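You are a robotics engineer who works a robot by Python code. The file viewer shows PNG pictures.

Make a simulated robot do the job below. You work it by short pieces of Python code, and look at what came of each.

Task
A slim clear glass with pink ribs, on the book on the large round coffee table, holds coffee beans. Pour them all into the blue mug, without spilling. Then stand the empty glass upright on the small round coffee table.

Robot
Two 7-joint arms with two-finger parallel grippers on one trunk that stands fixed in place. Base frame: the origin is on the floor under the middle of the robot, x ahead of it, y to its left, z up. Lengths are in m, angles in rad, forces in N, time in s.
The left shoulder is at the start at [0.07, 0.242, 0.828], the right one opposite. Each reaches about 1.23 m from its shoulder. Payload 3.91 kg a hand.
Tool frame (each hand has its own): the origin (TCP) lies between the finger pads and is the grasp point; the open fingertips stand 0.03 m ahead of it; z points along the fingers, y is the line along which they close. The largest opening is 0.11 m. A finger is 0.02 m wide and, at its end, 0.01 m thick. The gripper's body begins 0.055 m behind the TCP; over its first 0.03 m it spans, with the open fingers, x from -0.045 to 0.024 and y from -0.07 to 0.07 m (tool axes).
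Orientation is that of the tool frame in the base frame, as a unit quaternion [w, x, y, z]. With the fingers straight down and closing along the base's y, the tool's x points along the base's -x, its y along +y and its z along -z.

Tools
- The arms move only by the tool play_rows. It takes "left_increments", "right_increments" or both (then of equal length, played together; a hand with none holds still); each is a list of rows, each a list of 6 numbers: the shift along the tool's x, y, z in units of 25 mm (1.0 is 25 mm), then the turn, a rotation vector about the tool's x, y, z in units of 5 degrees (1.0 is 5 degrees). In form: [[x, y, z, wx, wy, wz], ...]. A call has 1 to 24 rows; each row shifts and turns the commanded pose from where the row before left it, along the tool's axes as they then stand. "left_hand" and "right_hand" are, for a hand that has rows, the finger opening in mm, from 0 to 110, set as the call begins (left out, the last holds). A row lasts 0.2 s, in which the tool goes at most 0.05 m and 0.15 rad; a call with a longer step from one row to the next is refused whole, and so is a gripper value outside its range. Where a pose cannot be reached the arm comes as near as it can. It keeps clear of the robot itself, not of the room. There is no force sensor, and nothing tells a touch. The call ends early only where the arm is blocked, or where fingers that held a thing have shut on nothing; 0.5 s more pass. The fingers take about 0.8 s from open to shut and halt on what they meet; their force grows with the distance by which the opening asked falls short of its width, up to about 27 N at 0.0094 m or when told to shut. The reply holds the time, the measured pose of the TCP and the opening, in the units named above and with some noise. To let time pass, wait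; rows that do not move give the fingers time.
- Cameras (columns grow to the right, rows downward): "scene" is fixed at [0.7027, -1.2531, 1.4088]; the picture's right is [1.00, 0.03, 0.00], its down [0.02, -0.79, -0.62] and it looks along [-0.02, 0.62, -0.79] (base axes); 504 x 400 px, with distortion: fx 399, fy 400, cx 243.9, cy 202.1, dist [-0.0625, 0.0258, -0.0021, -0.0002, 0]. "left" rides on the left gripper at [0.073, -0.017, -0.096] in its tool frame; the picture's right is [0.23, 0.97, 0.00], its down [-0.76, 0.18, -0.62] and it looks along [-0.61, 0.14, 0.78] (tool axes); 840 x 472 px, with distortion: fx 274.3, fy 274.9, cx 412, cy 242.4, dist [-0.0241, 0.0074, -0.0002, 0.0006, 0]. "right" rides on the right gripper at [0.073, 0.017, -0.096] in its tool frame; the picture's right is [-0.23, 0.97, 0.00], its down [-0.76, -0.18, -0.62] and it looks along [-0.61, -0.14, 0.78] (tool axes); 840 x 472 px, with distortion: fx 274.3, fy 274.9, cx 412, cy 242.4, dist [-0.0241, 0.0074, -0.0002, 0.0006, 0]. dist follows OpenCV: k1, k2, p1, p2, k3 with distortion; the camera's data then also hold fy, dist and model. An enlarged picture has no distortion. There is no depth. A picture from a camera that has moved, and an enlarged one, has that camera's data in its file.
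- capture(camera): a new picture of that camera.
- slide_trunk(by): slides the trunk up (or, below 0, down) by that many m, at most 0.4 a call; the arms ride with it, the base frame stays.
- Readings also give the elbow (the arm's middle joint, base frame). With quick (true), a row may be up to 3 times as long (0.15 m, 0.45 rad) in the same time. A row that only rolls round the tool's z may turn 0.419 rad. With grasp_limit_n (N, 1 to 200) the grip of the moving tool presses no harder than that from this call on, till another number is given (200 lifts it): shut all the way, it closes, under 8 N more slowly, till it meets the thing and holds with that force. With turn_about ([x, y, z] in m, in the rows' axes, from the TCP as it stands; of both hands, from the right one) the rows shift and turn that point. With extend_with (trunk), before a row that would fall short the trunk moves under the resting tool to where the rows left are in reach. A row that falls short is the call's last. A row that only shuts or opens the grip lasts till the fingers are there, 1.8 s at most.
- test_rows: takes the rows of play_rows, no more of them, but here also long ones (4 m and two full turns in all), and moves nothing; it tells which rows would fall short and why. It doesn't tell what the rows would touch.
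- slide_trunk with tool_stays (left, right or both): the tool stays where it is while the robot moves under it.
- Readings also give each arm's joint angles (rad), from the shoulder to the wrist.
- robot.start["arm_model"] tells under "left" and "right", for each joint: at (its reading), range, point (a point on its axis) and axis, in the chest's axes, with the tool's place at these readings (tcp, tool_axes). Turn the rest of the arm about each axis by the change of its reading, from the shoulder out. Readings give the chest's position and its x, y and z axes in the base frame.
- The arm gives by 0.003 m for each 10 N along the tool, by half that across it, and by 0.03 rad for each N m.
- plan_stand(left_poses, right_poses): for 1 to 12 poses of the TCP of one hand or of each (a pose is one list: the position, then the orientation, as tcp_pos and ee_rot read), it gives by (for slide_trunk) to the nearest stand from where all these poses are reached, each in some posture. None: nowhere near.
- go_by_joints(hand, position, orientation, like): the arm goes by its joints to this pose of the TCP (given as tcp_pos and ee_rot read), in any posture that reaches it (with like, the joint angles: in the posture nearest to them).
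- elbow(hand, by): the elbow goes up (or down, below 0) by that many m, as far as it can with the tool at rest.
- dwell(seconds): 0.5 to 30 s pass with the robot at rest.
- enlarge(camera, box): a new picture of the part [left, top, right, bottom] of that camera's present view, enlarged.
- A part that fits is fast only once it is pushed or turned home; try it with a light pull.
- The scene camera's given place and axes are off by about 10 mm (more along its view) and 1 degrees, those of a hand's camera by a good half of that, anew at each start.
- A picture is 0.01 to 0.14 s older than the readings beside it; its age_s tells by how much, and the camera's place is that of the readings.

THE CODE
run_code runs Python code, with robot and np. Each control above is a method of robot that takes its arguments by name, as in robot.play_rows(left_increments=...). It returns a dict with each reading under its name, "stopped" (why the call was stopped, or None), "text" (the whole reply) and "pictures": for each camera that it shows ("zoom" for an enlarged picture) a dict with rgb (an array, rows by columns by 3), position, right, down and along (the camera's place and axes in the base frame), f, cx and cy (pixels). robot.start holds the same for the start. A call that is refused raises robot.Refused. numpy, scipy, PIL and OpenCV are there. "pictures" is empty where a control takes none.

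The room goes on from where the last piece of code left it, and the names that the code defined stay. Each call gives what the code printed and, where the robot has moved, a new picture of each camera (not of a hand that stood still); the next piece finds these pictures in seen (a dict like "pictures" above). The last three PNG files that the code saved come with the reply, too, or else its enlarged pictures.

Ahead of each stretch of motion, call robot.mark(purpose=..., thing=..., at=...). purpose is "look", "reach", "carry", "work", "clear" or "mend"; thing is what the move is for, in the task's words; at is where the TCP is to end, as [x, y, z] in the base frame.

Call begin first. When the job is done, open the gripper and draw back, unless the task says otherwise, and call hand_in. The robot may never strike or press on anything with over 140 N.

Request:
begin()

```text
The code runs in /workdir/runs/start0.
time_s: 0.0
left_tcp_pos: [0.7571, -0.0955, 0.9819]
left_ee_rot: [-0.001, 0.0, 1.0, 0.001]
left_finger_gap: 0.11
left_joint angles: [1.782, 0.225, -1.196, 1.44, 1.733, -2.005, 1.29]
left_elbow: [0.5911, 0.3326, 0.9534]
right_tcp_pos: [0.3503, -0.537, 0.924]
right_ee_rot: [-0.001, -0.001, 1.0, 0.001]
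right_finger_gap: 0.11
right_joint angles: [0.721, 2.339, -0.428, 2.309, 2.264, -1.494, 0.276]
right_elbow: [-0.1441, -0.6429, 1.1222]
trunk travel left (down, up): [-0.273, 0.667]
chest position: [0.0059, -0.0025, 0.8348]
chest axes: [[1.0, 0.0002, -0.0062], [-0.0002, 1.0, 0.0036], [0.0062, -0.0036, 1.0]]
at 0 s; pictures: scene, right, left
```

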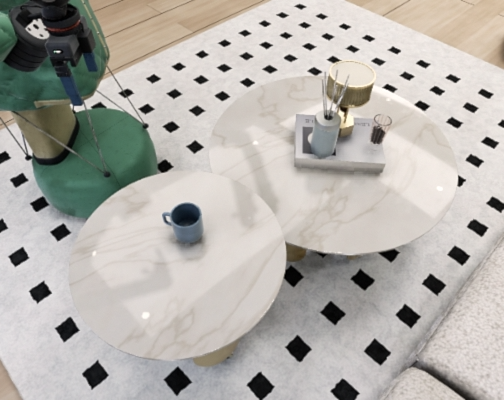

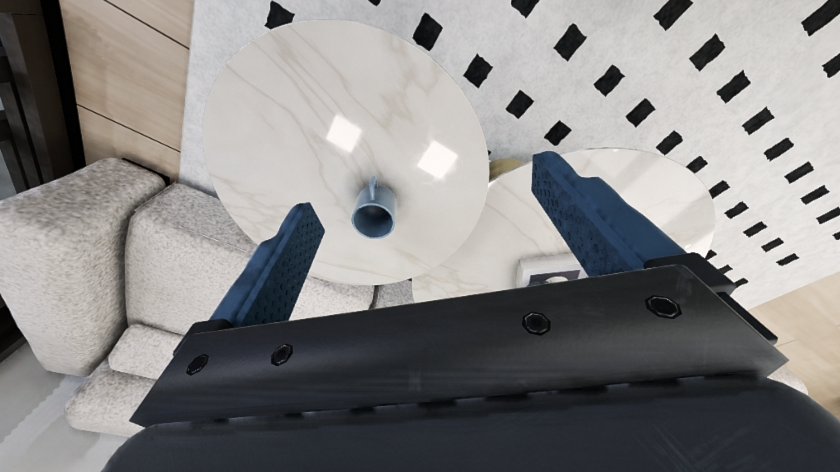

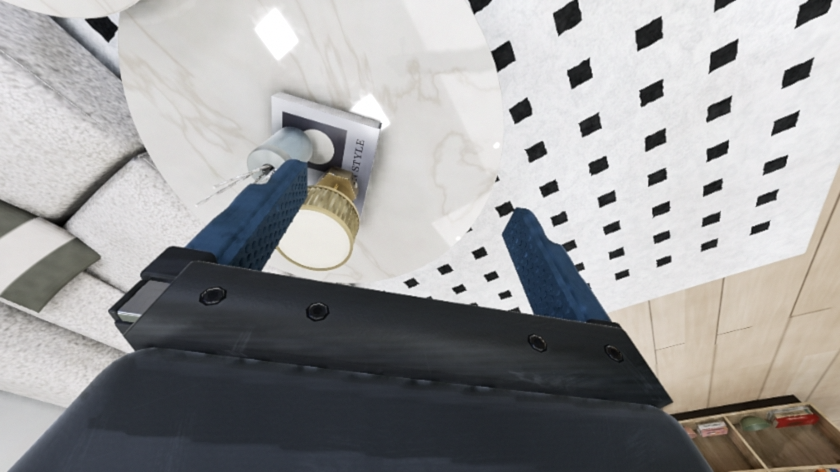

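```python
import json
print(robot.start.keys())
print(robot.start['arm_model'])
for c,p in robot.start['pictures'].items():
    print(c,{k:v for k,v in p.items() if k!='rgb'})
z1=robot.enlarge(camera='scene',box=[285,50,425,180])
print({k:v for k,v in z1['pictures']['zoom'].items() if k!='rgb'}, z1['pictures']['zoom']['rgb'].shape)
z2=robot.enlarge(camera='scene',box=[345,100,415,160])
z3=robot.enlarge(camera='scene',box=[145,190,225,255])
```

```text
dict_keys(['stopped', 'text', 'time_s', 'left_tcp_pos', 'left_ee_rot', 'left_finger_gap', 'left_joint angles', 'left_elbow', 'right_tcp_pos', 'right_ee_rot', 'right_finger_gap', 'right_joint angles', 'right_elbow', 'trunk travel left (down, up)', 'chest position', 'chest axes', 'pictures', 'arm_model'])
{'left': {'at': [1.78128, 0.22602, -1.19573, 1.44059, 1.73224, -2.00573, 1.28927], 'range': [[-1.15192, 2.96706], [-0.40143, 2.56563], [-2.56563, 2.56563], [0.03491, 2.51327], [-2.86234, 2.86234], [-2.00713, 2.00713], [-3.00197, 3.00197]], 'point': [[0.0649, 0.1588, -0.0074], [0.0649, 0.2455, -0.0078], [0.2193, 0.2819, 0.0261], [0.5843, 0.3334, 0.1202], [0.6582, 0.2073, 0.1945], [0.7422, -0.0875, 0.3403], [0.7428, -0.0879, 0.2853]], 'axis': [[0.0, -1.0, 0.0036], [-0.215, 0.0035, 0.9766], [-0.9518, -0.2248, -0.2087], [0.2802, -0.3603, -0.8898], [-0.2473, 0.8685, -0.4296], [-0.9605, -0.2781, -0.0091], [-0.0113, 0.0063, 0.9999]], 'slides': [False, False, False, False, False, False, False], 'tcp': [0.7444, -0.0887, 0.1504], 'tool_axes': [[-0.9999, -0.0003, -0.0113], [-0.0002, 1.0, -0.0063], [0.0113, -0.0063, -0.9999]]}, 'right': {'at': [0.72152, 2.33804, -0.42778, 2.30959, 2.26317, -1.49435, 0.27576], 'range': [[-1.15192, 2.96706], [-0.40143, 2.56563], [-2.56563, 2.56563], [0.03491, 2.51327], [-2.86234, 2.86234], [-2.00713, 2.00713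], [-3.00197, 3.00197]], 'point': [[0.0649, -0.1529, -0.0063], [0.0649, -0.2395, -0.006], [-0.01, -0.356, 0.0785], [-0.1522, -0.6385, 0.2899], [0.0105, -0.6219, 0.303], [0.3364, -0.5297, 0.2801], [0.337, -0.53, 0.2251]], 'axis': [[0.0, -1.0, 0.0036], [-0.7467, -0.0024, -0.6651], [-0.4617, -0.718, 0.5209], [-0.1259, 0.6343, 0.7627], [0.96, 0.2717, -0.0675], [0.2728, -0.962, 0.0081], [0.0108, -0.0053, -0.9999]], 'slides': [False, False, False, False, False, False, False], 'tcp': [0.3384, -0.5307, 0.0901], 'tool_axes': [[-0.9999, -0.0007, -0.0108], [-0.0006, 1.0, -0.0053], [0.0108, -0.0053, -0.9999]]}}
scene {'position': array([ 0.7027, -1.2531,  1.4088]), 'right': array([0.9996, 0.0267, 0.    ]), 'down': array([ 0.021 , -0.787 , -0.6166]), 'along': array([-0.0165,  0.6163, -0.7873]), 'f': 399.0, 'cx': 243.9, 'cy': 202.1, 'fy': 400.0, 'dist': array([-0.0625,  0.0258, -0.0021, -0.0002,  0.    ]), 'model': 'radial', 'age_s': 0.098}
right {'position': array([ 0.2764, -0.5223,  1.019 ]), 'right': array([ 0.2252,  0.9743, -0.    ]), 'down': array([ 0.763 , -0.1763,  0.6219]), 'along': array([ 0.6059, -0.1401, -0.7832]), 'f': 274.3, 'cx': 412.0, 'cy': 242.4, 'fy': 274.9, 'dist': array([-0.0241,  0.0074, -0.0002,  0.0006,  0.    ]), 'model': 'radial', 'age_s': 0.099}
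left {'position': array([ 0.6832, -0.1137,  1.0789]), 'right': array([-2.280e-01,  9.736e-01,  8.000e-04]), 'down': array([0.7621, 0.1779, 0.6225]), 'along': array([ 0.606 ,  0.1424, -0.7827]), 'f': 274.3, 'cx': 412.0, 'cy': 242.4, 'fy': 274.9, 'dist': array([-0.0241,  0.0074, -0.0002,  0.0006,  0.    ]), 'model': 'radial', 'age_s': 0.103}
{'position': array([ 0.7027, -1.2531,  1.4088]), 'right': array([0.9996, 0.0267, 0.    ]), 'down': array([ 0.021 , -0.787 , -0.6166]), 'along': array([-0.0165,  0.6163, -0.7873]), 'f': 1194.7, 'cx': -85.7, 'cy': 461.6, 'age_s': 0.098} (396, 504, 3)
at 0 s; pictures: 002_zoom.png, 003_zoom.png, 004_zoom.png
```

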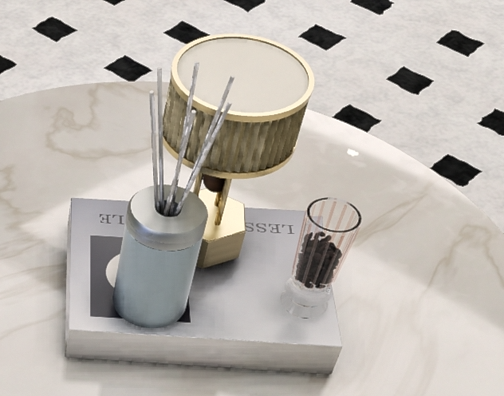

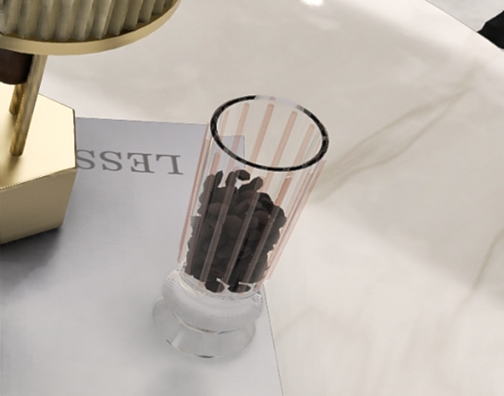

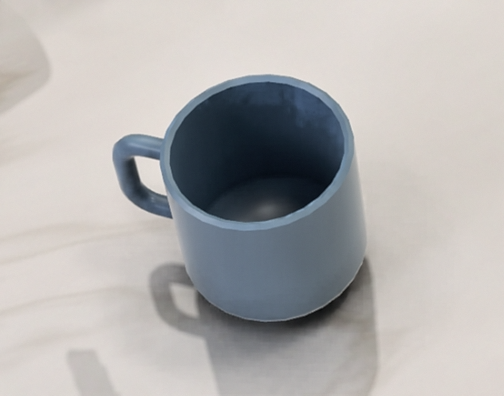

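```python
import cv2
from PIL import Image
from scipy.spatial.transform import Rotation as Rot
def ray(p,u,v):
    fy=p.get('fy',p['f'])
    if 'dist' in p:
        K=np.array([[p['f'],0,p['cx']],[0,fy,p['cy']],[0,0,1]])
        x,y=cv2.undistortPoints(np.array([[[u,v]]],float),K,np.array(p['dist'],float))[0,0]
    else:
        x,y=(u-p['cx'])/p['f'],(v-p['cy'])/fy
    d=x*np.array(p['right'])+y*np.array(p['down'])+np.array(p['along'])
    return np.array(p['position']),d/np.linalg.norm(d)
def proj(p,X):
    X=np.atleast_2d(X)-p['position']
    c=np.stack([X@p['right'],X@p['down'],X@p['along']],1)
    fy=p.get('fy',p['f'])
    K=np.array([[p['f'],0,p['cx']],[0,fy,p['cy']],[0,0,1]])
    uv,_=cv2.projectPoints(c,np.zeros(3),np.zeros(3),K,np.array(p.get('dist',np.zeros(5)),float))
    return uv[:,0]
def tri(*rs):
    A=np.zeros((3,3));b=np.zeros(3)
    for o,d in rs:
        M=np.eye(3)-np.outer(d,d);A+=M;b+=M@o
    X=np.linalg.solve(A,b)
    return X,[float(np.linalg.norm(np.cross(X-o,d))) for o,d in rs]
def onz(p,u,v,z):
    o,d=ray(p,u,v);return o+d*(z-o[2])/d[2]
np.set_printoptions(precision=4,suppress=True)
P0=robot.start['pictures']
Z1,Z2,Z3=[z['pictures']['zoom'] for z in (z1,z2,z3)]
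Z4=robot.enlarge(camera='right',box=[300,165,450,250])['pictures']['zoom']
Z5=robot.enlarge(camera='left',box=[170,80,460,280])['pictures']['zoom']
Z6=robot.enlarge(camera='right',box=[470,220,630,310])['pictures']['zoom']
print(Z4['rgb'].shape)
```

```text
(475, 840, 3)
at 0 s; pictures: 005_zoom.png, 006_zoom.png, 007_zoom.png
```

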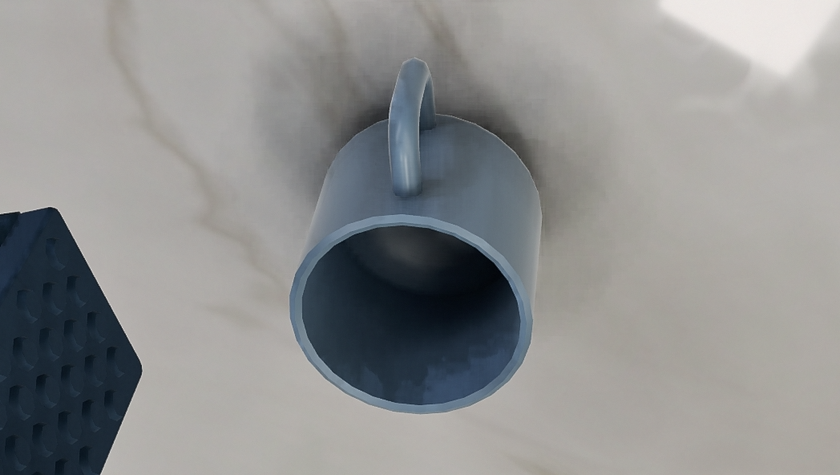

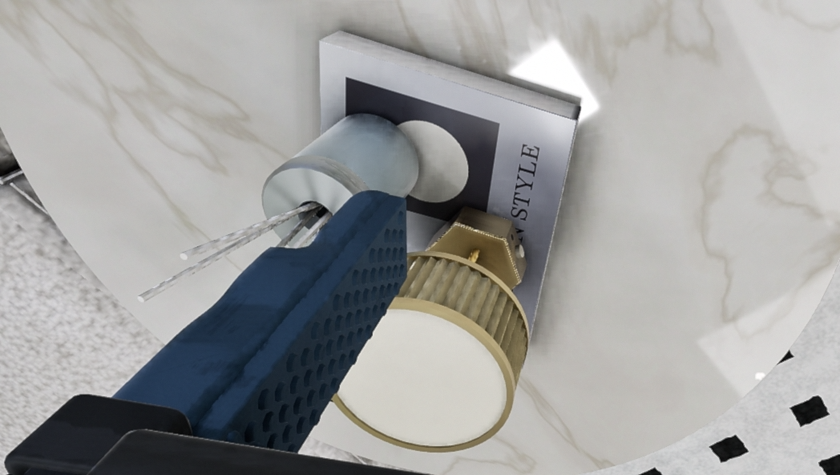

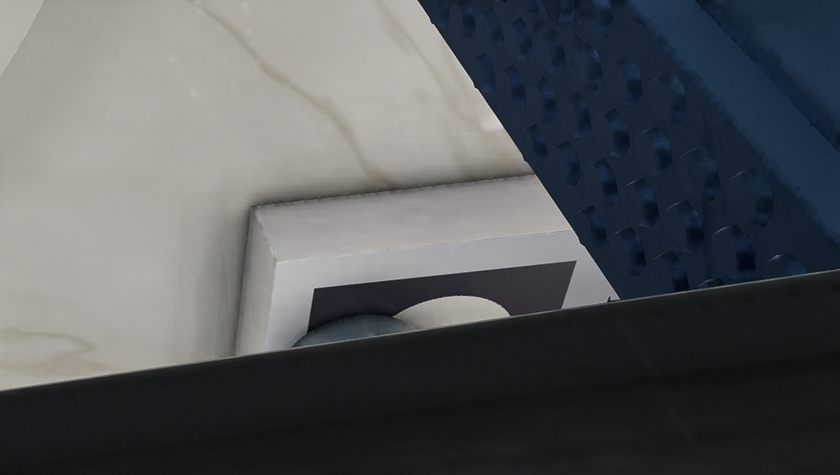

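```python
print('book top --',tri(ray(Z1,66,329),ray(Z5,320,41),ray(Z6,276,262)), tri(ray(Z5,320,41),ray(Z6,276,262)))
print('book top -+',tri(ray(Z1,71,198),ray(Z5,577,121)))
print('sq --',tri(ray(Z1,91,315),ray(Z5,346,77),ray(Z6,314,288)),tri(ray(Z5,346,77),ray(Z6,314,288)))
print('sq -+',tri(ray(Z1,90,235),ray(Z5,499,123),ray(Z6,577,260)),tri(ray(Z5,499,123),ray(Z6,577,260)))
print('book bot',tri(ray(Z1,66,358),ray(Z5,340,31),ray(Z6,253,208)))
print('mug rim',tri(ray(Z3,257,152),ray(Z4,411,313)))
print('lamp top',tri(ray(Z1,243,77),ray(Z5,421,375)))
print('vase top',tri(ray(Z1,168,207),ray(Z5,312,212)))
```

```text
book top -- (array([ 0.8432, -0.3509,  0.4937]), [0.0030821058840819087, 0.004714492827806662, 0.002932889633573501]) (array([ 0.8451, -0.3504,  0.4937]), [0.0035529207805842394, 0.00355292078058436])
book top -+ (array([ 0.8593, -0.139 ,  0.4952]), [0.0022982184369347946, 0.002298218436934686])
sq -- (array([ 0.8684, -0.3311,  0.494 ]), [0.0003888686100915717, 0.0036531875306867385, 0.0036716577673090566]) (array([ 0.8681, -0.331 ,  0.4947]), [0.0036489003178941533, 0.003648900317894314])
sq -+ (array([ 0.8758, -0.2021,  0.495 ]), [0.001391601238166652, 0.0042262155941688384, 0.004401881193583251]) (array([ 0.8751, -0.2019,  0.497 ]), [0.004198009480463258, 0.004198009480463177])
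book bot (array([ 0.8457, -0.3508,  0.4493]), [0.0021673899164730134, 0.0035341032069291897, 0.004149921359735744])
mug rim (array([ 0.5396, -0.6586,  0.592 ]), [0.0010150918043090437, 0.0010150918043091662])
lamp top (array([ 1.0004, -0.2123,  0.7089]), [0.0014688651662634541, 0.001468865166263233])
vase top (array([ 0.93  , -0.3137,  0.6284]), [0.0002927369407213746, 0.0002927369407215508])
at 0 s; pictures: none, as the robot has not moved
```

```python
gb=onz(Z2,204,321,0.494);print('glass base',gb)
for z in [0.6,0.61,0.62,0.63,0.64,0.65]:
    print(z,onz(Z2,268.5,133,z), np.linalg.norm(onz(Z2,208,128,z)-onz(Z2,329,138,z)))
print('base dia',np.linalg.norm(onz(Z2,153,315,.497)-onz(Z2,255,327,.497)))
print('book corners',onz(Z1,341,344,.494),onz(Z2,243,126,.494))
def circ(P):
    P=np.array(P);A=np.c_[2*P[:,:2],np.ones(len(P))];s=np.linalg.lstsq(A,(P[:,:2]**2).sum(1),rcond=None)[0]
    r=np.sqrt(s[2]+s[0]**2+s[1]**2);return s[:2],r,np.std(np.linalg.norm(P[:,:2]-s[:2],axis=1))
print('mug',circ([onz(Z3,u,v,.592) for u,v in [(160,160),(262,74),(354,140),(250,230),(190,100),(325,205)]]))
print('mug',circ([onz(Z4,u,v,.592) for u,v in [(290,305),(405,214),(532,320),(420,413)]]))
print('mug in',circ([onz(Z4,u,v,.592) for u,v in [(302,305),(405,225),(520,320),(420,404)]]))
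print('lamp',circ([onz(Z1,u,v,.709) for u,v in [(171,74),(240,33),(315,80),(245,121)]]))
S=P0['scene'];Rr=P0['right']
for z in [.46,.48,.49,.5,.51,.52]:
    print(z,circ([onz(S,u,v,z) for u,v in [(69,268),(180,169),(287,255),(170,360),(100,205),(250,328)]]),circ([onz(Rr,u,v,z) for u,v in [(203,130),(320,19),(489,170),(360,285),(435,60)]]))
print('sticks',tri(ray(Z1,232,77),ray(Z5,140,297)),tri(ray(Z1,229,105),ray(Z5,140,297)),tri(ray(Z1,152,91),ray(Z5,183,256)),tri(ray(Z1,194,110),ray(Z5,140,297)),tri(ray(Z1,160,69),ray(Z5,183,256)))
Z7=robot.enlarge(camera='scene',box=[50,160,310,375])['pictures']['zoom']
Z8=robot.enlarge(camera='scene',box=[355,108,407,150])['pictures']['zoom']
```

```text
glass base [ 1.101  -0.3043  0.494 ]
0.6 [ 1.1073 -0.2866  0.6   ] 0.056117099606210065
0.61 [ 1.1023 -0.2986  0.61  ] 0.055423268008704764
0.62 [ 1.0973 -0.3105  0.62  ] 0.05472943641119986
0.63 [ 1.0923 -0.3225  0.63  ] 0.054035604813695
0.64 [ 1.0873 -0.3344  0.64  ] 0.05334177321618966
0.65 [ 1.0823 -0.3464  0.65  ] 0.05264794161868478
base dia 0.049935907330761344
book corners [ 1.1288 -0.3676  0.494 ] [ 1.1477 -0.1546  0.494 ]
mug (array([ 0.539 , -0.6585]), np.float64(0.04058378126331466), np.float64(0.00028675301134607593))
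mug (array([ 0.5426, -0.6586]), np.float64(0.040495967281761316), np.float64(0.0001159678234124796))
mug in (array([ 0.5426, -0.6586]), np.float64(0.036467213707738824), np.float64(0.00013092288991201312))
lamp (array([ 1.0019, -0.2078]), np.float64(0.07309943109467049), np.float64(0.0020647072375597586))
0.46 (array([ 0.507 , -0.6798]), np.float64(0.29945864291032015), np.float64(0.0017351019600061479)) (array([ 0.535 , -0.7245]), np.float64(0.30862919361319735), np.float64(0.0005846452355687483))
0.48 (array([ 0.5111, -0.6919]), np.float64(0.29314627691305295), np.float64(0.001698527298117289)) (array([ 0.5257, -0.7172]), np.float64(0.29758700421737705), np.float64(0.0005637276958345881))
0.49 (array([ 0.5131, -0.6979]), np.float64(0.28999009391442016), np.float64(0.0016802399671728744)) (array([ 0.5211, -0.7136]), np.float64(0.29206590951946504), np.float64(0.0005532689259675373))
0.5 (array([ 0.5152, -0.704 ]), np.float64(0.2868339109157856), np.float64(0.0016619526362284722)) (array([ 0.5165, -0.71  ]), np.float64(0.2865448148215546), np.float64(0.0005428101561005034))
0.51 (array([ 0.5173, -0.71  ]), np.float64(0.2836777279171518), np.float64(0.0016436653052840791)) (array([ 0.5119, -0.7064]), np.float64(0.28102372012364474), np.float64(0.0005323513862334324))
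0.52 (array([ 0.5193, -0.7161]), np.float64(0.2805215449185212), np.float64(0.0016253779743396492)) (array([ 0.5072, -0.7028]), np.float64(0.2755026254257338), np.float64(0.0005218926163663866))
sticks (array([ 0.9391, -0.3426,  0.7848]), [0.019685501307181507, 0.019685501307181438]) (array([ 0.9443, -0.3535,  0.7679]), [0.013333644129099514, 0.013333644129099263]) (array([ 0.8933, -0.3209,  0.7679]), [0.001443790080403851, 0.0014437900804039271]) (array([ 0.9267, -0.3496,  0.7683]), [0.0005184464664906836, 0.0005184464664906124]) (array([ 0.8925, -0.3132,  0.7813]), [0.005615656866486852, 0.005615656866487096])
at 0 s; pictures: 008_zoom.png, 009_zoom.png
```

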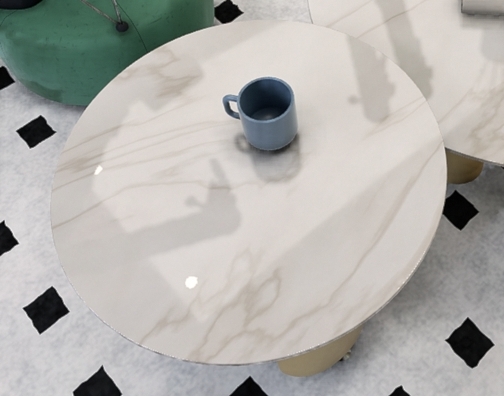

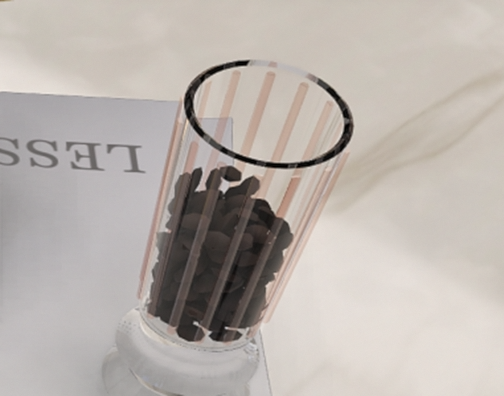

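```python
from scipy.optimize import least_squares
AM=robot.start['arm_model']['right']
st=robot.start
def q2R(q): return Rot.from_quat([q[1],q[2],q[3],q[0]]).as_matrix()
def R2q(R):
    x,y,z,w=Rot.from_matrix(R).as_quat();return [float(w),float(x),float(y),float(z)]
def fk(q,cp=None,ca=None,full=False):
    cp=np.array(st['chest position'] if cp is None else cp);ca=np.array(st['chest axes'] if ca is None else ca).T
    R=np.eye(3);t=np.zeros(3);pts=[]
    for i in range(7):
        p=np.array(AM['point'][i]);a=np.array(AM['axis'][i]);a=a/np.linalg.norm(a)
        pts.append(R@p+t)
        Ri=Rot.from_rotvec(a*(q[i]-AM['at'][i])).as_matrix()
        t=t+R@(p-Ri@p);R=R@Ri
    P=cp+ca@(R@np.array(AM['tcp'])+t);RR=ca@R@np.array(AM['tool_axes']).T
    if full: return P,RR,np.array([cp+ca@p for p in pts])
    return P,RR
print(fk(st['right_joint angles'],full=True))
lo,hi=np.array(AM['range']).T
def ik(P,R,q0,cp=None,w=0.003):
    def f(q):
        p,r=fk(q,cp)
        return np.r_[p-P,0.3*Rot.from_matrix(r@R.T).as_rotvec(),w*(q-q0)]
    s=least_squares(f,np.clip(q0,lo+1e-3,hi-1e-3),bounds=(lo,hi))
    return s.x,np.linalg.norm(s.fun[:6])
def Rside(a,p):
    a,p=np.radians([a,p])
    z=np.array([np.cos(a)*np.cos(p),np.sin(a)*np.cos(p),-np.sin(p)])
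    x=np.array([np.cos(a)*np.sin(p),np.sin(a)*np.sin(p),np.cos(p)])
    return np.c_[x,np.cross(z,x),z]
def rows_from(P,R,poses):
    rows=[]
    for p,r in poses:
        rows.append(list(map(float,np.r_[R.T@(p-P)/0.025,np.degrees(Rot.from_matrix(R.T@r).as_rotvec())/5])))
        P,R=p,r
    return rows
G=np.array([1.10,-0.304,0.565])
Pc,Rc=np.array(st['right_tcp_pos']),q2R(st['right_ee_rot'])
for a in [55,65,75,85]:
  for p in [15,25]:
    Rg=Rside(a,p)
    q,e=ik(G,Rg,np.array(st['right_joint angles']))
    print(a,p,q,round(e,4),fk(q,full=True)[2][[3,5]].ravel())
Rg=Rside(70,20)
t=robot.test_rows(right_increments=rows_from(Pc,Rc,[(G-0.13*Rg[:,2],Rg),(G,Rg)]))
print(t)
print(robot.plan_stand(right_poses=[list(G)+R2q(Rg)]))
```

```text
(array([ 0.345 , -0.5336,  0.9211]), array([[-1.    ,  0.0007,  0.0044],
       [ 0.0006,  1.    , -0.0014],
       [-0.0044, -0.0014, -1.    ]]), array([[ 0.0708, -0.1554,  0.8275],
       [ 0.0708, -0.242 ,  0.8275],
       [-0.0036, -0.3587,  0.9122],
       [-0.1445, -0.6417,  1.1237],
       [ 0.0183, -0.6253,  1.1358],
       [ 0.3442, -0.5334,  1.1111],
       [ 0.3444, -0.5335,  1.0561]]))
55 15 [ 1.1038  0.5848 -0.9731  0.8864  2.2827 -0.8053  1.8203] 0.0001 [ 0.4981 -0.5148  0.6354  0.9946 -0.4544  0.6141]
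55 25 [ 1.1475  0.5869 -1.0073  0.8975  2.0629 -0.8581  2.0127] 0.0001 [ 0.5055 -0.5152  0.6534  1.0011 -0.4451  0.6452]
65 15 [ 1.1351  0.5051 -0.8973  0.7081  2.2709 -1.0709  1.6977] 0.0001 [ 0.5225 -0.4781  0.6428  1.0223 -0.4703  0.6141]
65 25 [ 1.1769  0.5167 -0.9549  0.7341  2.1104 -1.0839  1.8276] 0.0001 [ 0.5272 -0.4826  0.661   1.0271 -0.4601  0.6452]
75 15 [ 1.2128  0.3865 -0.8147  0.4266  2.2024 -1.3617  1.5541] 0.0003 [ 0.5585 -0.4207  0.6722  1.0521 -0.4812  0.6142]
75 25 [ 1.2367  0.4138 -0.8967  0.4943  2.0923 -1.3321  1.6461] 0.0002 [ 0.5573 -0.4327  0.6831  1.0551 -0.4703  0.6453]
85 15 [ 1.3087  0.2809 -0.73    0.1486  2.0782 -1.5914  1.4037] 0.0179 [ 0.5865 -0.368   0.7178  1.0637 -0.4824  0.6185]
85 25 [ 1.3416  0.2766 -0.8116  0.1518  1.9818 -1.5697  1.4271] 0.0116 [ 0.5905 -0.3636  0.7325  1.0717 -0.4727  0.6477]
{'stopped': None, 'text': 'every row is in reach', 'every row is in reach': '', 'pictures': {}}
{'stopped': None, 'text': 'by: None', 'by': None, 'pictures': {}}
at 0 s; pictures: scene
```

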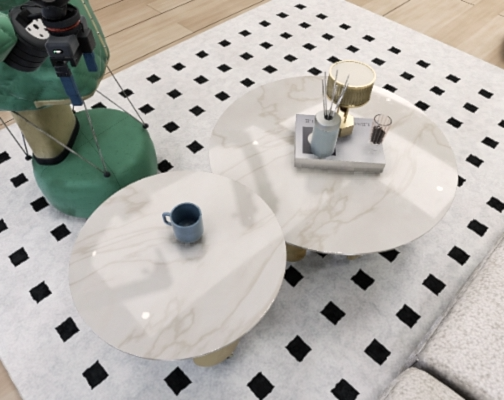

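```python
Z9=robot.enlarge(camera='scene',box=[0,0,150,120])['pictures']['zoom']
```

```text
at 0 s; pictures: 013_zoom.png
```

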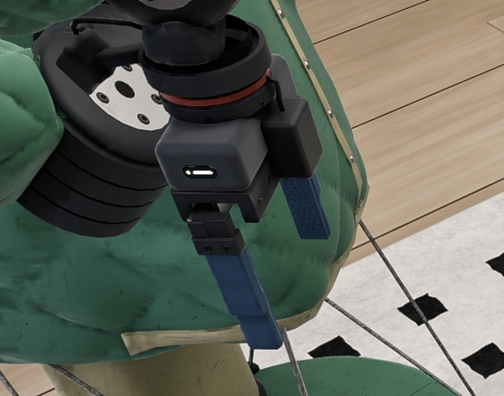

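```python
from scipy.spatial.transform import Slerp
def interp(P0_,R0,P1,R1,n,ease=False):
    s=np.arange(1,n+1)/n
    if ease: s=s*s*(3-2*s)
    sl=Slerp([0,1],Rot.from_matrix([R0,R1]))
    return [(P0_+(P1-P0_)*u,sl(u).as_matrix()) for u in s]
def sim(q,poses,every=4,cp=None):
    for i,(p,r) in enumerate(poses):
        q,e=ik(p,r,q,cp)
        if (i+1)%every==0 or i==len(poses)-1 or e>0.002:
            pts=fk(q,cp,full=True)[2]
            print(i,np.round(q,2),round(e,4),'elb',np.round(pts[3],2),'wr',np.round(pts[5],2))
    return q
for a in [40,50,60,65]:
    print(a,robot.plan_stand(right_poses=[list(map(float,G))+R2q(Rside(a,20))])['text'])
Rg=Rside(60,20);pre=G-0.15*Rg[:,2]
q=np.array(st['right_joint angles'])
q=sim(q,interp(Pc,Rc,pre,Rg,20));q=sim(q,interp(pre,Rg,G,Rg,4));qg=q
M=np.array([0.541,-0.6586,0.592])
up=G+np.array([0,-0.1,0.1])
q=sim(q,interp(G,Rg,up,Rg,4));qu=q
for a in [30,0,-30]:
  for sgn in [1,-1]:
    print('heading',a,'sgn',sgn)
    h=np.array([np.cos(np.radians(a)),np.sin(np.radians(a)),0]);ax=sgn*h;d=np.cross(ax,[0,0,1])
    Rp=Rside(a,20);Pp=M-0.09*d+[0,0,0.03]
    q=sim(qu,interp(up,Rg,Pp,Rp,12),12)
    q=sim(q,[(Pp+d*0.04*t/130+[0,0,0.03*t/130],Rot.from_rotvec(ax*np.radians(t)).as_matrix()@Rp) for t in range(10,131,10)],7)
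print([onz(S,u,v,.42) for u,v in [(380,398),(502,212)]])
```

```text
[ 0.4  -0.66  0.94] wr [ 0.86 -0.55  0.79]
19 [-1.15  2.26  0.79  1.38  2.86 -0.52  1.86] 0.129 elb [ 0.41 -0.64  0.95] wr [ 0.87 -0.53  0.78]
0 [-1.15  2.31  0.77  1.38  2.86 -0.47  1.9 ] 0.1397 elb [ 0.43 -0.62  0.96] wr [ 0.88 -0.49  0.78]
1 [-1.15  2.37  0.74  1.38  2.86 -0.41  1.94] 0.1508 elb [ 0.45 -0.6   0.97] wr [ 0.89 -0.46  0.77]
2 [-1.15  2.43  0.72  1.38  2.86 -0.35  1.98] 0.1622 elb [ 0.47 -0.58  0.97] wr [ 0.9  -0.42  0.77]
3 [-1.15  2.49  0.69  1.37  2.86 -0.3   2.03] 0.1738 elb [ 0.49 -0.55  0.98] wr [ 0.91 -0.39  0.76]
0 [-1.15  2.45  0.72  1.34  2.86 -0.36  2.  ] 0.1647 elb [ 0.48 -0.57  0.98] wr [ 0.91 -0.42  0.78]
1 [-1.15  2.42  0.75  1.31  2.86 -0.42  1.98] 0.1562 elb [ 0.47 -0.58  0.97] wr [ 0.92 -0.44  0.8 ]
2 [-1.15  2.39  0.78  1.28  2.86 -0.49  1.95] 0.1482 elb [ 0.46 -0.59  0.97] wr [ 0.92 -0.47  0.81]
3 [-1.15  2.37  0.81  1.24  2.86 -0.55  1.94] 0.1409 elb [ 0.45 -0.6   0.97] wr [ 0.92 -0.5   0.83]
heading 30 sgn 1
0 [-1.15  2.28  0.83  1.33  2.86 -0.53  1.91] 0.1144 elb [ 0.42 -0.63  0.96] wr [ 0.89 -0.52  0.81]
1 [-1.15  2.19  0.85  1.42  2.86 -0.5   1.88] 0.0902 elb [ 0.39 -0.66  0.94] wr [ 0.85 -0.54  0.79]
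2 [-1.15  2.1   0.86  1.51  2.86 -0.47  1.85] 0.0683 elb [ 0.35 -0.7   0.93] wr [ 0.81 -0.56  0.78]
3 [-1.15  2.    0.87  1.6   2.86 -0.43  1.82] 0.0484 elb [ 0.31 -0.72  0.91] wr [ 0.77 -0.58  0.76]
4 [-1.15  1.9   0.87  1.69  2.86 -0.4   1.79] 0.0301 elb [ 0.26 -0.75  0.89] wr [ 0.72 -0.6   0.74]
5 [-1.15  1.79  0.88  1.78  2.86 -0.37  1.75] 0.0132 elb [ 0.21 -0.76  0.86] wr [ 0.67 -0.61  0.72]
11 [-1.15  1.02  1.02  2.23  2.07 -0.48  2.29] 0.0 elb [-0.16 -0.72  0.7 ] wr [ 0.34 -0.67  0.69]
6 [-1.08  1.09  0.94  2.03  2.76 -0.79  2.84] 0.0 elb [-0.12 -0.74  0.7 ] wr [ 0.38 -0.74  0.66]
8 [-0.98  1.06  0.84  2.    2.86 -0.84  3.  ] 0.0213 elb [-0.11 -0.73  0.67] wr [ 0.39 -0.75  0.63]
9 [-0.88  1.02  0.76  1.98  2.86 -0.86  3.  ] 0.0667 elb [-0.11 -0.72  0.64] wr [ 0.38 -0.74  0.61]
10 [-0.81  0.97  0.68  1.97  2.86 -0.86  3.  ] 0.1122 elb [-0.12 -0.7   0.61] wr [ 0.38 -0.74  0.58]
11 [-0.74  0.92  0.63  1.97  2.86 -0.85  3.  ] 0.1577 elb [-0.12 -0.68  0.58] wr [ 0.38 -0.73  0.55]
12 [-0.68  0.85  0.57  1.98  2.86 -0.82  3.  ] 0.2031 elb [-0.12 -0.66  0.54] wr [ 0.38 -0.71  0.53]
heading 30 sgn -1
0 [-1.15  2.28  0.83  1.31  2.86 -0.54  1.91] 0.119 elb [ 0.42 -0.63  0.96] wr [ 0.89 -0.53  0.82]
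1 [-1.15  2.2   0.84  1.37  2.86 -0.53  1.88] 0.0988 elb [ 0.39 -0.66  0.94] wr [ 0.86 -0.56  0.8 ]
2 [-1.15  2.11  0.85  1.43  2.86 -0.53  1.85] 0.0801 elb [ 0.36 -0.69  0.93] wr [ 0.83 -0.6   0.78]
3 [-1.15  2.02  0.86  1.49  2.86 -0.52  1.82] 0.0628 elb [ 0.32 -0.72  0.91] wr [ 0.79 -0.63  0.77]
4 [-1.15  1.92  0.87  1.54  2.86 -0.51  1.78] 0.0466 elb [ 0.27 -0.74  0.89] wr [ 0.75 -0.66  0.75]
5 [-1.15  1.83  0.88  1.59  2.86 -0.51  1.75] 0.0314 elb [ 0.23 -0.76  0.87] wr [ 0.71 -0.69  0.74]
6 [-1.15  1.73  0.89  1.64  2.86 -0.51  1.71] 0.0172 elb [ 0.18 -0.77  0.85] wr [ 0.66 -0.71  0.72]
7 [-1.15  1.63  0.9   1.68  2.86 -0.52  1.68] 0.0037 elb [ 0.14 -0.78  0.83] wr [ 0.62 -0.74  0.7 ]
11 [-1.15  1.23  1.03  1.81  2.51 -0.61  1.89] 0.0 elb [-0.06 -0.76  0.75] wr [ 0.43 -0.83  0.69]
6 [-0.87  1.03  0.85  2.    2.06 -0.26  1.06] 0.0 elb [-0.11 -0.72  0.64] wr [ 0.39 -0.75  0.66]
12 [-0.31  0.6   0.77  1.98  2.01 -0.61 -0.16] 0.0 elb [-0.04 -0.57  0.41] wr [ 0.39 -0.75  0.61]
heading 0 sgn 1
0 [-1.15  2.29  0.82  1.33  2.86 -0.48  1.94] 0.1106 elb [ 0.43 -0.63  0.96] wr [ 0.89 -0.52  0.81]
1 [-1.15  2.21  0.83  1.42  2.86 -0.41  1.94] 0.0831 elb [ 0.39 -0.66  0.94] wr [ 0.85 -0.53  0.79]
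2 [-1.15  2.12  0.84  1.52  2.86 -0.33  1.93] 0.0582 elb [ 0.36 -0.69  0.93] wr [ 0.81 -0.55  0.77]
3 [-1.15  2.02  0.85  1.63  2.86 -0.24  1.91] 0.036 elb [ 0.32 -0.72  0.91] wr [ 0.77 -0.56  0.75]
4 [-1.15  1.92  0.85  1.73  2.86 -0.14  1.88] 0.0165 elb [ 0.28 -0.74  0.89] wr [ 0.72 -0.57  0.73]
11 [ 0.24  2.01 -0.91  2.37  2.51  0.65  2.38] 0.0 elb [ 0.04 -0.74  1.03] wr [ 0.36 -0.57  0.69]
6 [ 1.97  2.05 -2.19  2.22  2.64 -0.09  3.  ] 0.0 elb [-0.13 -0.74  0.72] wr [ 0.36 -0.65  0.66]
8 [ 2.18  2.14 -2.34  2.19  2.86 -0.17  3.  ] 0.0104 elb [-0.14 -0.71  0.65] wr [ 0.36 -0.66  0.64]
9 [ 2.34  2.24 -2.45  2.18  2.86 -0.21  3.  ] 0.0418 elb [-0.14 -0.68  0.59] wr [ 0.36 -0.65  0.61]
10 [ 2.46  2.35 -2.53  2.17  2.86 -0.22  3.  ] 0.0739 elb [-0.13 -0.64  0.52] wr [ 0.36 -0.64  0.58]
11 [ 2.55  2.46 -2.57  2.18  2.86 -0.21  3.  ] 0.1062 elb [-0.13 -0.6   0.47] wr [ 0.36 -0.62  0.56]
12 [ 2.61  2.57 -2.57  2.19  2.86 -0.21  3.  ] 0.1402 elb [-0.13 -0.55  0.43] wr [ 0.36 -0.61  0.54]
heading 0 sgn -1
0 [-1.15  2.28  0.82  1.32  2.86 -0.5   1.93] 0.1121 elb [ 0.42 -0.64  0.96] wr [ 0.89 -0.53  0.81]
1 [-1.15  2.18  0.83  1.4   2.86 -0.45  1.92] 0.0858 elb [ 0.39 -0.67  0.94] wr [ 0.85 -0.56  0.79]
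2 [-1.15  2.08  0.84  1.48  2.86 -0.4   1.9 ] 0.062 elb [ 0.34 -0.7   0.92] wr [ 0.81 -0.59  0.77]
3 [-1.15  1.98  0.85  1.56  2.86 -0.34  1.87] 0.0404 elb [ 0.3  -0.73  0.9 ] wr [ 0.76 -0.62  0.75]
4 [-1.15  1.87  0.86  1.64  2.86 -0.28  1.85] 0.0211 elb [ 0.25 -0.75  0.88] wr [ 0.72 -0.64  0.73]
5 [-1.15  1.76  0.87  1.71  2.86 -0.22  1.81] 0.0038 elb [ 0.2  -0.77  0.86] wr [ 0.67 -0.66  0.71]
11 [-0.67  0.87  0.88  2.06  1.26 -0.65  3.  ] 0.0 elb [-0.11 -0.67  0.56] wr [ 0.36 -0.75  0.69]
6 [-0.65  0.81  0.77  2.2   0.32 -0.55  2.61] 0.0 elb [-0.12 -0.65  0.53] wr [ 0.36 -0.67  0.66]
12 [-0.59  0.72  0.69  2.17 -0.37 -0.25  2.15] 0.0 elb [-0.12 -0.62  0.49] wr [ 0.36 -0.66  0.61]
heading -30 sgn 1
0 [-1.15  2.3   0.82  1.33  2.86 -0.44  1.97] 0.107 elb [ 0.43 -0.63  0.96] wr [ 0.89 -0.51  0.81]
1 [-1.15  2.22  0.82  1.43  2.86 -0.33  1.99] 0.0758 elb [ 0.4  -0.66  0.95] wr [ 0.85 -0.53  0.78]
2 [-1.15  2.14  0.82  1.53  2.86 -0.2   2.  ] 0.0475 elb [ 0.37 -0.68  0.93] wr [ 0.81 -0.54  0.76]
3 [-1.15  2.05  0.82  1.64  2.86 -0.05  2.  ] 0.0225 elb [ 0.33 -0.71  0.92] wr [ 0.77 -0.54  0.74]
10 [-0.6   2.57 -0.41  2.31  2.86  1.13  2.99] 0.0195 elb [ 0.35 -0.55  1.18] wr [ 0.46 -0.51  0.69]
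11 [-0.57  2.54 -0.49  2.36  2.86  1.21  3.  ] 0.0377 elb [ 0.33 -0.56  1.17] wr [ 0.41 -0.52  0.68]
0 [-0.49  2.4  -0.47  2.36  2.86  1.17  3.  ] 0.0226 elb [ 0.28 -0.62  1.16] wr [ 0.41 -0.52  0.68]
1 [-0.38  2.26 -0.46  2.36  2.86  1.12  3.  ] 0.0092 elb [ 0.23 -0.67  1.12] wr [ 0.41 -0.52  0.68]
6 [ 1.81  1.87 -2.16  2.33  2.77  0.7   3.  ] 0.0001 elb [-0.05 -0.77  0.78] wr [ 0.39 -0.56  0.66]
9 [ 2.48  2.24 -2.57  2.3   2.86  0.47  3.  ] 0.0035 elb [-0.1  -0.68  0.56] wr [ 0.38 -0.57  0.63]
10 [ 2.56  2.39 -2.57  2.29  2.86  0.38  3.  ] 0.0237 elb [-0.11 -0.63  0.49] wr [ 0.37 -0.58  0.62]
11 [ 2.66  2.54 -2.57  2.28  2.86  0.3   3.  ] 0.0418 elb [-0.1  -0.56  0.43] wr [ 0.37 -0.58  0.6 ]
12 [ 2.71  2.57 -2.57  2.28  2.86  0.31  3.  ] 0.0699 elb [-0.09 -0.55  0.41] wr [ 0.37 -0.58  0.6 ]
heading -30 sgn -1
0 [-1.15  2.27  0.82  1.34  2.86 -0.46  1.95] 0.105 elb [ 0.42 -0.64  0.95] wr [ 0.88 -0.53  0.81]
1 [-1.15  2.17  0.83  1.43  2.86 -0.36  1.96] 0.0724 elb [ 0.38 -0.67  0.94] wr [ 0.84 -0.55  0.78]
2 [-1.15  2.06  0.83  1.54  2.86 -0.25  1.95] 0.0435 elb [ 0.34 -0.71  0.92] wr [ 0.79 -0.58  0.76]
3 [-1.15  1.95  0.84  1.64  2.86 -0.13  1.93] 0.0182 elb [ 0.29 -0.73  0.9 ] wr [ 0.74 -0.6   0.73]
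11 [ 0.18  2.12 -0.99  2.27  2.79  0.88  2.49] 0.0 elb [ 0.05 -0.72  1.08] wr [ 0.34 -0.65  0.69]
2 [-0.52  2.52 -0.76  2.3   2.86  1.21  2.59] 0.0144 elb [ 0.31 -0.58  1.18] wr [ 0.35 -0.62  0.69]
3 [-0.26  2.28 -0.78  2.3   2.86  1.22  2.09] 0.0272 elb [ 0.18 -0.67  1.14] wr [ 0.35 -0.62  0.67]
4 [ 0.72  1.9  -1.34  2.31  2.86  1.23  1.26] 0.0299 elb [-0.02 -0.77  0.94] wr [ 0.36 -0.6   0.65]
5 [ 2.01  1.98 -2.31  2.31  2.86  1.23  0.59] 0.0201 elb [-0.09 -0.75  0.72] wr [ 0.37 -0.58  0.65]
6 [ 2.31  2.1  -2.47  2.31  2.86  1.23  0.22] 0.0055 elb [-0.1  -0.72  0.64] wr [ 0.38 -0.57  0.66]
12 [ 2.04  1.92 -2.44  2.28  2.45  1.33 -0.39] 0.0 elb [-0.06 -0.76  0.73] wr [ 0.39 -0.57  0.61]
[array([ 1.0118, -1.0449,  0.42  ]), array([ 1.4975, -0.4984,  0.42  ])]
at 0 s; pictures: scene
```

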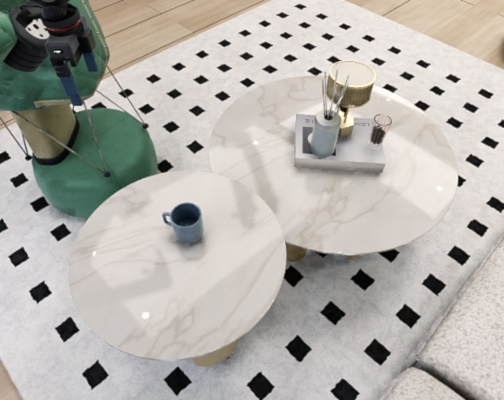

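```python
for a in [40,50,60,65]:
    print(a,robot.plan_stand(right_poses=[list(map(float,G))+R2q(Rside(a,20))])['text'])
def ike(P,R,q0,ez,cp=None):
    def f(q):
        p,r,pts=fk(q,cp,full=True)
        return np.r_[p-P,0.3*Rot.from_matrix(r@R.T).as_rotvec(),0.05*(pts[3,2]-ez),0.0005*(q-q0)]
    s=least_squares(f,np.clip(q0,lo+1e-3,hi-1e-3),bounds=(lo,hi))
    return s.x,np.linalg.norm(s.fun[:6])
qa=np.array([1.1,0.58,-0.97,0.88,2.2,-0.8,1.8]);qb=np.array([1.1,0.58,-0.97,0.88,-0.9,0.8,-1.3])
def sh(n,q,e): print(n,np.round(q,2),round(e,4),'elb',np.round(fk(q,full=True)[2][3],2))
for ez in [0.68,0.76,0.84]:
    print('ez',ez)
    for q0 in (qa,qb):
        sh('pre',*ike(pre,Rg,q0,ez));q,e=ike(G,Rg,q0,ez);sh('G  ',q,e)
        for a in [40,15]:
            for sgn in [1,-1]:
                if (q0 is qa)==(sgn==1): continue
                h=np.array([np.cos(np.radians(a)),np.sin(np.radians(a)),0]);ax=sgn*h;d=np.cross(ax,[0,0,1])
                Rp=Rside(a,20);Pp=M-0.09*d+[0,0,0.03]
                q2=q
                for p,r in interp(G,Rg,Pp,Rp,4): q2,e=ike(p,r,q2,ez)
                sh(f' a{a} s{sgn} t0  ',q2,e)
                for t in (33,65,98,130):
                    q2,e=ike(Pp+d*0.04*t/130+[0,0,0.03*t/130],Rot.from_rotvec(ax*np.radians(t)).as_matrix()@Rp,q2,ez)
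                sh(f' a{a} s{sgn} t130',q2,e)
```

```text
40 by: -0.1
50 by: -0.1
60 by: -0.1
65 by: -0.1
ez 0.68
pre [ 1.14  0.81 -1.03  1.02  2.33 -0.98  1.86] 0.0 elb [ 0.44 -0.61  0.68]
G   [ 1.22  0.59 -1.2   0.81  2.42 -0.88  1.77] 0.0 elb [ 0.52 -0.51  0.68]
 a40 s-1 t0   [-0.75  1.19  0.78  1.73  2.37 -0.88  1.93] 0.0 elb [-0.03 -0.75  0.68]
 a40 s-1 t130 [-0.63  0.93  0.7   1.91  2.86 -0.53 -0.79] 0.0005 elb [-0.09 -0.69  0.56]
 a15 s-1 t0   [ 2.17  2.06 -2.18  1.94  1.95 -0.49  2.44] 0.0 elb [-0.11 -0.73  0.68]
 a15 s-1 t130 [ 2.11  2.09 -2.33  2.08  1.55  0.35  0.56] 0.0 elb [-0.13 -0.72  0.68]
pre [ 1.14  0.81 -1.03  1.02 -0.81  0.98 -1.28] 0.0 elb [ 0.44 -0.61  0.68]
G   [ 1.22  0.59 -1.2   0.81 -0.72  0.88 -1.38] 0.0 elb [ 0.52 -0.51  0.68]
 a40 s1 t0   [ 2.08  2.15 -2.14  2.16 -0.9   0.71 -1.07] 0.0 elb [-0.15 -0.71  0.68]
 a40 s1 t130 [ 2.19  2.03 -2.36  1.91  0.02  1.02  0.39] 0.0 elb [-0.09 -0.74  0.68]
 a15 s1 t0   [ 1.93  2.08 -2.13  2.32  1.15 -0.29 -3.  ] 0.0007 elb [-0.14 -0.73  0.73]
 a15 s1 t130 [ 2.41  2.27 -2.41  2.08  2.86 -0.53 -2.6 ] 0.0005 elb [-0.13 -0.67  0.57]
ez 0.76
pre [ 1.39  0.86 -1.54  1.02  2.77 -0.87  1.66] 0.0 elb [ 0.45 -0.63  0.76]
G   [ 1.38  0.61 -1.62  0.81  2.86 -0.81  1.6 ] 0.0001 elb [ 0.53 -0.52  0.74]
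 a40 s-1 t0   [-1.13  1.29  0.99  1.73  2.64 -0.77  1.74] 0.0 elb [-0.03 -0.77  0.76]
 a40 s-1 t130 [-0.63  0.93  0.7   1.91  2.86 -0.53 -0.79] 0.0008 elb [-0.09 -0.69  0.56]
 a15 s-1 t0   [ 1.86  1.98 -2.02  1.94  2.25 -0.34  2.22] 0.0 elb [-0.1  -0.75  0.76]
 a15 s-1 t130 [ 1.82  1.98 -2.19  2.08  1.63  0.53  0.56] 0.0 elb [-0.11 -0.75  0.76]
pre [ 1.39  0.85 -1.54  1.02 -0.37  0.87 -1.48] 0.0 elb [ 0.45 -0.63  0.76]
G   [ 1.44  0.61 -1.76  0.81 -0.13  0.8  -1.61] 0.0 elb [ 0.53 -0.52  0.76]
 a40 s1 t0   [ 1.8   2.07 -2.01  2.16 -0.66  0.59 -1.27] 0.0 elb [-0.15 -0.73  0.76]
 a40 s1 t130 [ 1.87  1.92 -2.2   1.91  0.24  1.04  0.18] 0.0 elb [-0.07 -0.76  0.76]
 a15 s1 t0   [ 1.81  2.04 -2.06  2.32 -2.08  0.23  0.25] 0.0 elb [-0.14 -0.74  0.76]
 a15 s1 t130 [ 1.82  1.98 -2.19  2.08  0.64  0.62 -0.27] 0.0 elb [-0.11 -0.75  0.76]
ez 0.84
pre [ 1.44  0.85 -1.65  1.02  2.86 -0.86  1.62] 0.0002 elb [ 0.45 -0.63  0.78]
G   [ 1.38  0.61 -1.62  0.82  2.86 -0.81  1.6 ] 0.0003 elb [ 0.53 -0.52  0.74]
 a40 s-1 t0   [ 1.57  1.8  -1.84  1.73  2.86 -0.73  1.57] 0.0001 elb [-0.02 -0.78  0.82]
 a40 s-1 t130 [ 2.51  2.21 -2.44  1.91  2.86 -0.53 -0.79] 0.0011 elb [-0.09 -0.69  0.56]
 a15 s-1 t0   [ 1.44  1.93 -1.76  1.94  2.85 -0.24  1.71] 0.0 elb [-0.08 -0.76  0.84]
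 a15 s-1 t130 [ 1.4   1.9  -1.91  2.08  1.7   0.72  0.59] 0.0 elb [-0.07 -0.76  0.84]
pre [ 1.64  0.82 -2.06  1.02  0.11  0.85 -1.72] 0.0 elb [ 0.47 -0.61  0.84]
G   [ 1.64  0.51 -2.36  0.81  0.55  0.85 -1.9 ] 0.0 elb [ 0.56 -0.48  0.84]
 a40 s1 t0   [ 1.46  2.01 -1.81  2.16 -0.33  0.51 -1.57] 0.0 elb [-0.13 -0.75  0.84]
 a40 s1 t130 [ 1.37  1.84 -1.85  1.91  0.45  1.11 -0.02] 0.0 elb [-0.04 -0.77  0.84]
 a15 s1 t0   [ 1.45  1.98 -1.82  2.32  0.3  -0.11 -2.06] 0.0 elb [-0.11 -0.75  0.84]
 a15 s1 t130 [ 1.4   1.9  -1.91  2.08  0.9   0.75 -0.48] 0.0 elb [-0.07 -0.76  0.84]
at 0 s; pictures: scene
```

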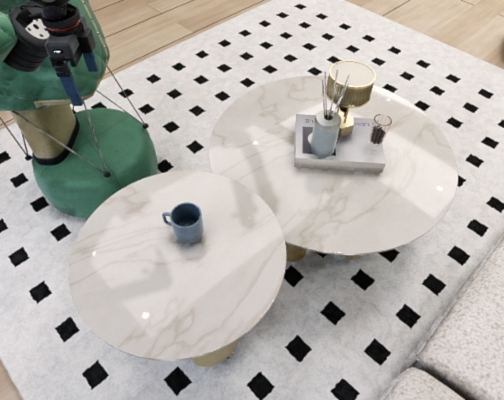

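```python
def box(x,y,z,n=7):
    g=np.meshgrid(*[np.linspace(a,b,max(2,int(abs(b-a)/0.008)+1)) for a,b in (x,y,z)]);return np.c_[g[0].ravel(),g[1].ravel(),g[2].ravel()]
Rcam=np.array([[-0.23,0.97,0],[-0.76,-0.18,-0.62],[-0.61,-0.14,0.78]]).T
def hand(gap):
    g=gap/2
    return {'fing':np.r_[box((-.011,.011),(g,g+.014),(-.01,.03)),box((-.011,.011),(-g-.014,-g),(-.01,.03)),box((-.014,.014),(g,g+.022),(-.055,-.01)),box((-.014,.014),(-g-.022,-g),(-.055,-.01))],
     'body':np.r_[box((-.045,.024),(-.07,.07),(-.085,-.055)),box((-.065,.05),(-.06,.06),(-.22,-.085))],
     'cam':box((-.023,.023),(-.023,.023),(-.03,.003))@Rcam.T+[0.073,0.017,-0.096]}
TZ=0.503
def dmug(X):
    r=np.linalg.norm(X[:,:2]-M[:2],axis=1)
    d1=np.hypot(np.maximum(r-.041,0),np.maximum(X[:,2]-M[2],0))
    c=M+[-.056,0,-.045];d2=np.linalg.norm(np.maximum(abs(X-c)-[.018,.008,.037],0),axis=1)
    return min(d1.min(),d2.min()),X[:,2].min()-TZ
HG=0.12;RG=0.0275;GH=0.068
th=np.linspace(0,2*np.pi,24)
GL=np.array([[RG*np.cos(t),RG*np.sin(t),z-GH] for t in th for z in np.linspace(0,HG,25)])
def pour_pose(a,p,dd,t,s,h):
    d=np.array([np.cos(np.radians(dd)),np.sin(np.radians(dd)),0]);ax=np.cross([0,0,1],d)
    Rt=Rot.from_rotvec(ax*np.radians(t)).as_matrix()
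    lip=d*RG+[0,0,HG-GH]
    return M+d*s+[0,0,h]-Rt@lip,Rt@Rside(a,p),Rt
H=hand(.052)
qB=np.array([1.5,0.6,-1.9,0.81,0,0.8,-1.7])
for a,dd in [(60,-30),(40,-50),(40,-25),(20,-50),(20,-40),(0,-70),(0,-60),(20,80),(40,100),(40,110),(60,120),(60,105)]:
    cl={k:9 for k in ['fing','body','cam','gl','tab']}
    q=qB;out=[]
    P,R,_=pour_pose(a,15,dd,0,-.06,.13)
    for p_,r_ in interp(G,Rside(60,15),P,R,4): q,e=ike(p_,r_,q,.85)
    for t,s,h in [(20,-.04,.08),(40,-.03,.04),(60,-.015,.024),(75,-.015,.017),(90,-.015,.012),(110,-.015,.008),(130,-.015,.006)]:
        P,R,Rt=pour_pose(a,15,dd,t,s,h)
        for k in H:
            d_,tb=dmug(H[k]@R.T+P);cl[k]=min(cl[k],d_);cl['tab']=min(cl['tab'],tb)
        cl['gl']=min(cl['gl'],dmug(GL@Rt.T+P)[0])
        q,e=ike(P,R,q,.85)
        if t in(20,75,130):out.append((np.round(q[3:],2).tolist(),round(float(e),3)))
    print(a,dd,{k:round(float(v),3) for k,v in cl.items()},out)
Rg=Rside(60,15);pre=np.array([0.985,-0.51,0.66])
qp,e=ike(pre,Rg,qB,.84);q0=np.array(st['right_joint angles']);print(qp)
for u in np.linspace(0,1,11):
    p,r,pts=fk(q0+(qp-q0)*u,full=True);print(np.round(p,2),np.round(r[:,2],2),np.round(r[:,0],2),np.round(pts[3],2))
```

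```text
60 -30 {'fing': 0.0, 'body': 0.005, 'cam': 0.016, 'gl': 0.006, 'tab': 0.031} [([1.95, -0.16, 1.06, -1.47], 0.0), ([1.83, 0.02, 1.28, -0.7], 0.0), ([1.76, 0.28, 1.37, 0.15], 0.0)]
40 -50 {'fing': 0.0, 'body': 0.0, 'cam': 0.016, 'gl': 0.006, 'tab': 0.031} [([2.1, -0.08, 0.63, -1.45], 0.0), ([1.98, 0.16, 0.9, -0.76], 0.0), ([1.91, 0.46, 1.03, -0.01], 0.0)]
40 -25 {'fing': 0.0, 'body': 0.032, 'cam': 0.033, 'gl': 0.006, 'tab': 0.059} [([2.08, -0.36, 0.71, -1.22], 0.0), ([1.9, -0.44, 1.17, -0.29], 0.0), ([1.67, -0.13, 1.59, 0.44], 0.0)]
20 -50 {'fing': 0.003, 'body': 0.008, 'cam': 0.03, 'gl': 0.006, 'tab': 0.053} [([2.25, -0.49, 0.24, -0.97], 0.0), ([2.06, -0.35, 0.71, -0.2], 0.0), ([1.85, 0.05, 1.1, 0.39], 0.0)]
20 -40 {'fing': 0.001, 'body': 0.027, 'cam': 0.035, 'gl': 0.006, 'tab': 0.06} [([2.24, -0.7, 0.3, -0.78], 0.0), ([2.03, -0.58, 0.89, -0.02], 0.0), ([1.75, -0.15, 1.37, 0.53], 0.0)]
0 -70 {'fing': 0.003, 'body': 0.0, 'cam': 0.03, 'gl': 0.006, 'tab': 0.053} [([2.37, 0.1, -0.28, -1.44], 0.0), ([2.19, -0.52, 0.29, 0.09], 0.0), ([2.0, 0.21, 0.71, 0.3], 0.0)]
0 -60 {'fing': 0.004, 'body': 0.013, 'cam': 0.035, 'gl': 0.006, 'tab': 0.06} [([2.37, 0.41, -0.28, -1.75], 0.0), ([2.16, 2.33, -0.53, -2.77], 0.0), ([1.89, 2.86, -1.02, -2.38], 0.0)]
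20 80 {'fing': 0.004, 'body': 0.014, 'cam': 0.039, 'gl': 0.006, 'tab': 0.06} [([2.01, -0.68, 0.26, -1.37], 0.0), ([2.19, 0.29, -0.5, -3.0], 0.001), ([2.32, -0.11, -1.27, -3.0], 0.001)]
40 100 {'fing': 0.004, 'body': 0.019, 'cam': 0.039, 'gl': 0.006, 'tab': 0.06} [([1.83, -0.34, 0.63, -1.81], 0.0), ([2.07, -1.91, 0.33, -1.11], 0.0), ([2.27, -2.86, 0.73, -1.52], 0.003)]
40 110 {'fing': 0.003, 'body': 0.018, 'cam': 0.026, 'gl': 0.006, 'tab': 0.056} [([1.81, -0.21, 0.62, -1.94], 0.0), ([2.01, -0.93, 0.12, -2.13], 0.0), ([2.17, -0.94, -0.5, -3.0], 0.0)]
60 120 {'fing': 0.004, 'body': 0.029, 'cam': 0.028, 'gl': 0.006, 'tab': 0.06} [([1.65, -0.28, 0.99, -1.98], 0.0), ([1.93, -0.9, 0.43, -2.26], 0.0), ([2.16, -0.91, -0.41, -3.0], 0.001)]
60 105 {'fing': 0.003, 'body': 0.034, 'cam': 0.043, 'gl': 0.006, 'tab': 0.061} [([1.67, -0.39, 1.01, -1.85], 0.0), ([2.0, -1.55, 0.64, -1.53], 0.0), ([2.28, -2.86, 0.91, -1.33], 0.003)]
[ 1.6516  0.9579 -1.9873  1.0644  0.0934  0.9421 -1.7316]
[ 0.34 -0.53  0.92] [ 0. -0. -1.] [-1.  0. -0.] [-0.14 -0.64  1.12]
[ 0.43 -0.62  0.9 ] [ 0.33  0.02 -0.94] [-0.93 -0.13 -0.33] [-0.13 -0.69  1.06]
[ 0.51 -0.7   0.88] [ 0.59 -0.01 -0.81] [-0.78 -0.29 -0.56] [-0.1  -0.73  0.99]
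[ 0.59 -0.77  0.85] [ 0.77 -0.06 -0.64] [-0.58 -0.49 -0.65] [-0.05 -0.76  0.93]
[ 0.67 -0.81  0.81] [ 0.89 -0.09 -0.45] [-0.38 -0.71 -0.59] [ 0.   -0.78  0.88]
[ 0.75 -0.81  0.78] [ 0.96 -0.07 -0.27] [-0.17 -0.91 -0.38] [ 0.07 -0.78  0.84]
[ 0.83 -0.79  0.75] [ 0.99  0.03 -0.11] [ 0.03 -1.   -0.05] [ 0.14 -0.78  0.81]
[ 0.89 -0.73  0.73] [0.98 0.22 0.  ] [ 0.2  -0.92  0.35] [ 0.21 -0.76  0.8 ]
[ 0.94 -0.65  0.7 ] [0.89 0.46 0.03] [ 0.31 -0.64  0.71] [ 0.28 -0.74  0.8 ]
[ 0.97 -0.57  0.68] [ 0.72  0.69 -0.06] [ 0.29 -0.22  0.93] [ 0.35 -0.71  0.81]
[ 0.99 -0.51  0.66] [ 0.48  0.84 -0.26] [0.13 0.22 0.97] [ 0.41 -0.66  0.84]
at 0 s; pictures: none, as the robot has not moved
```

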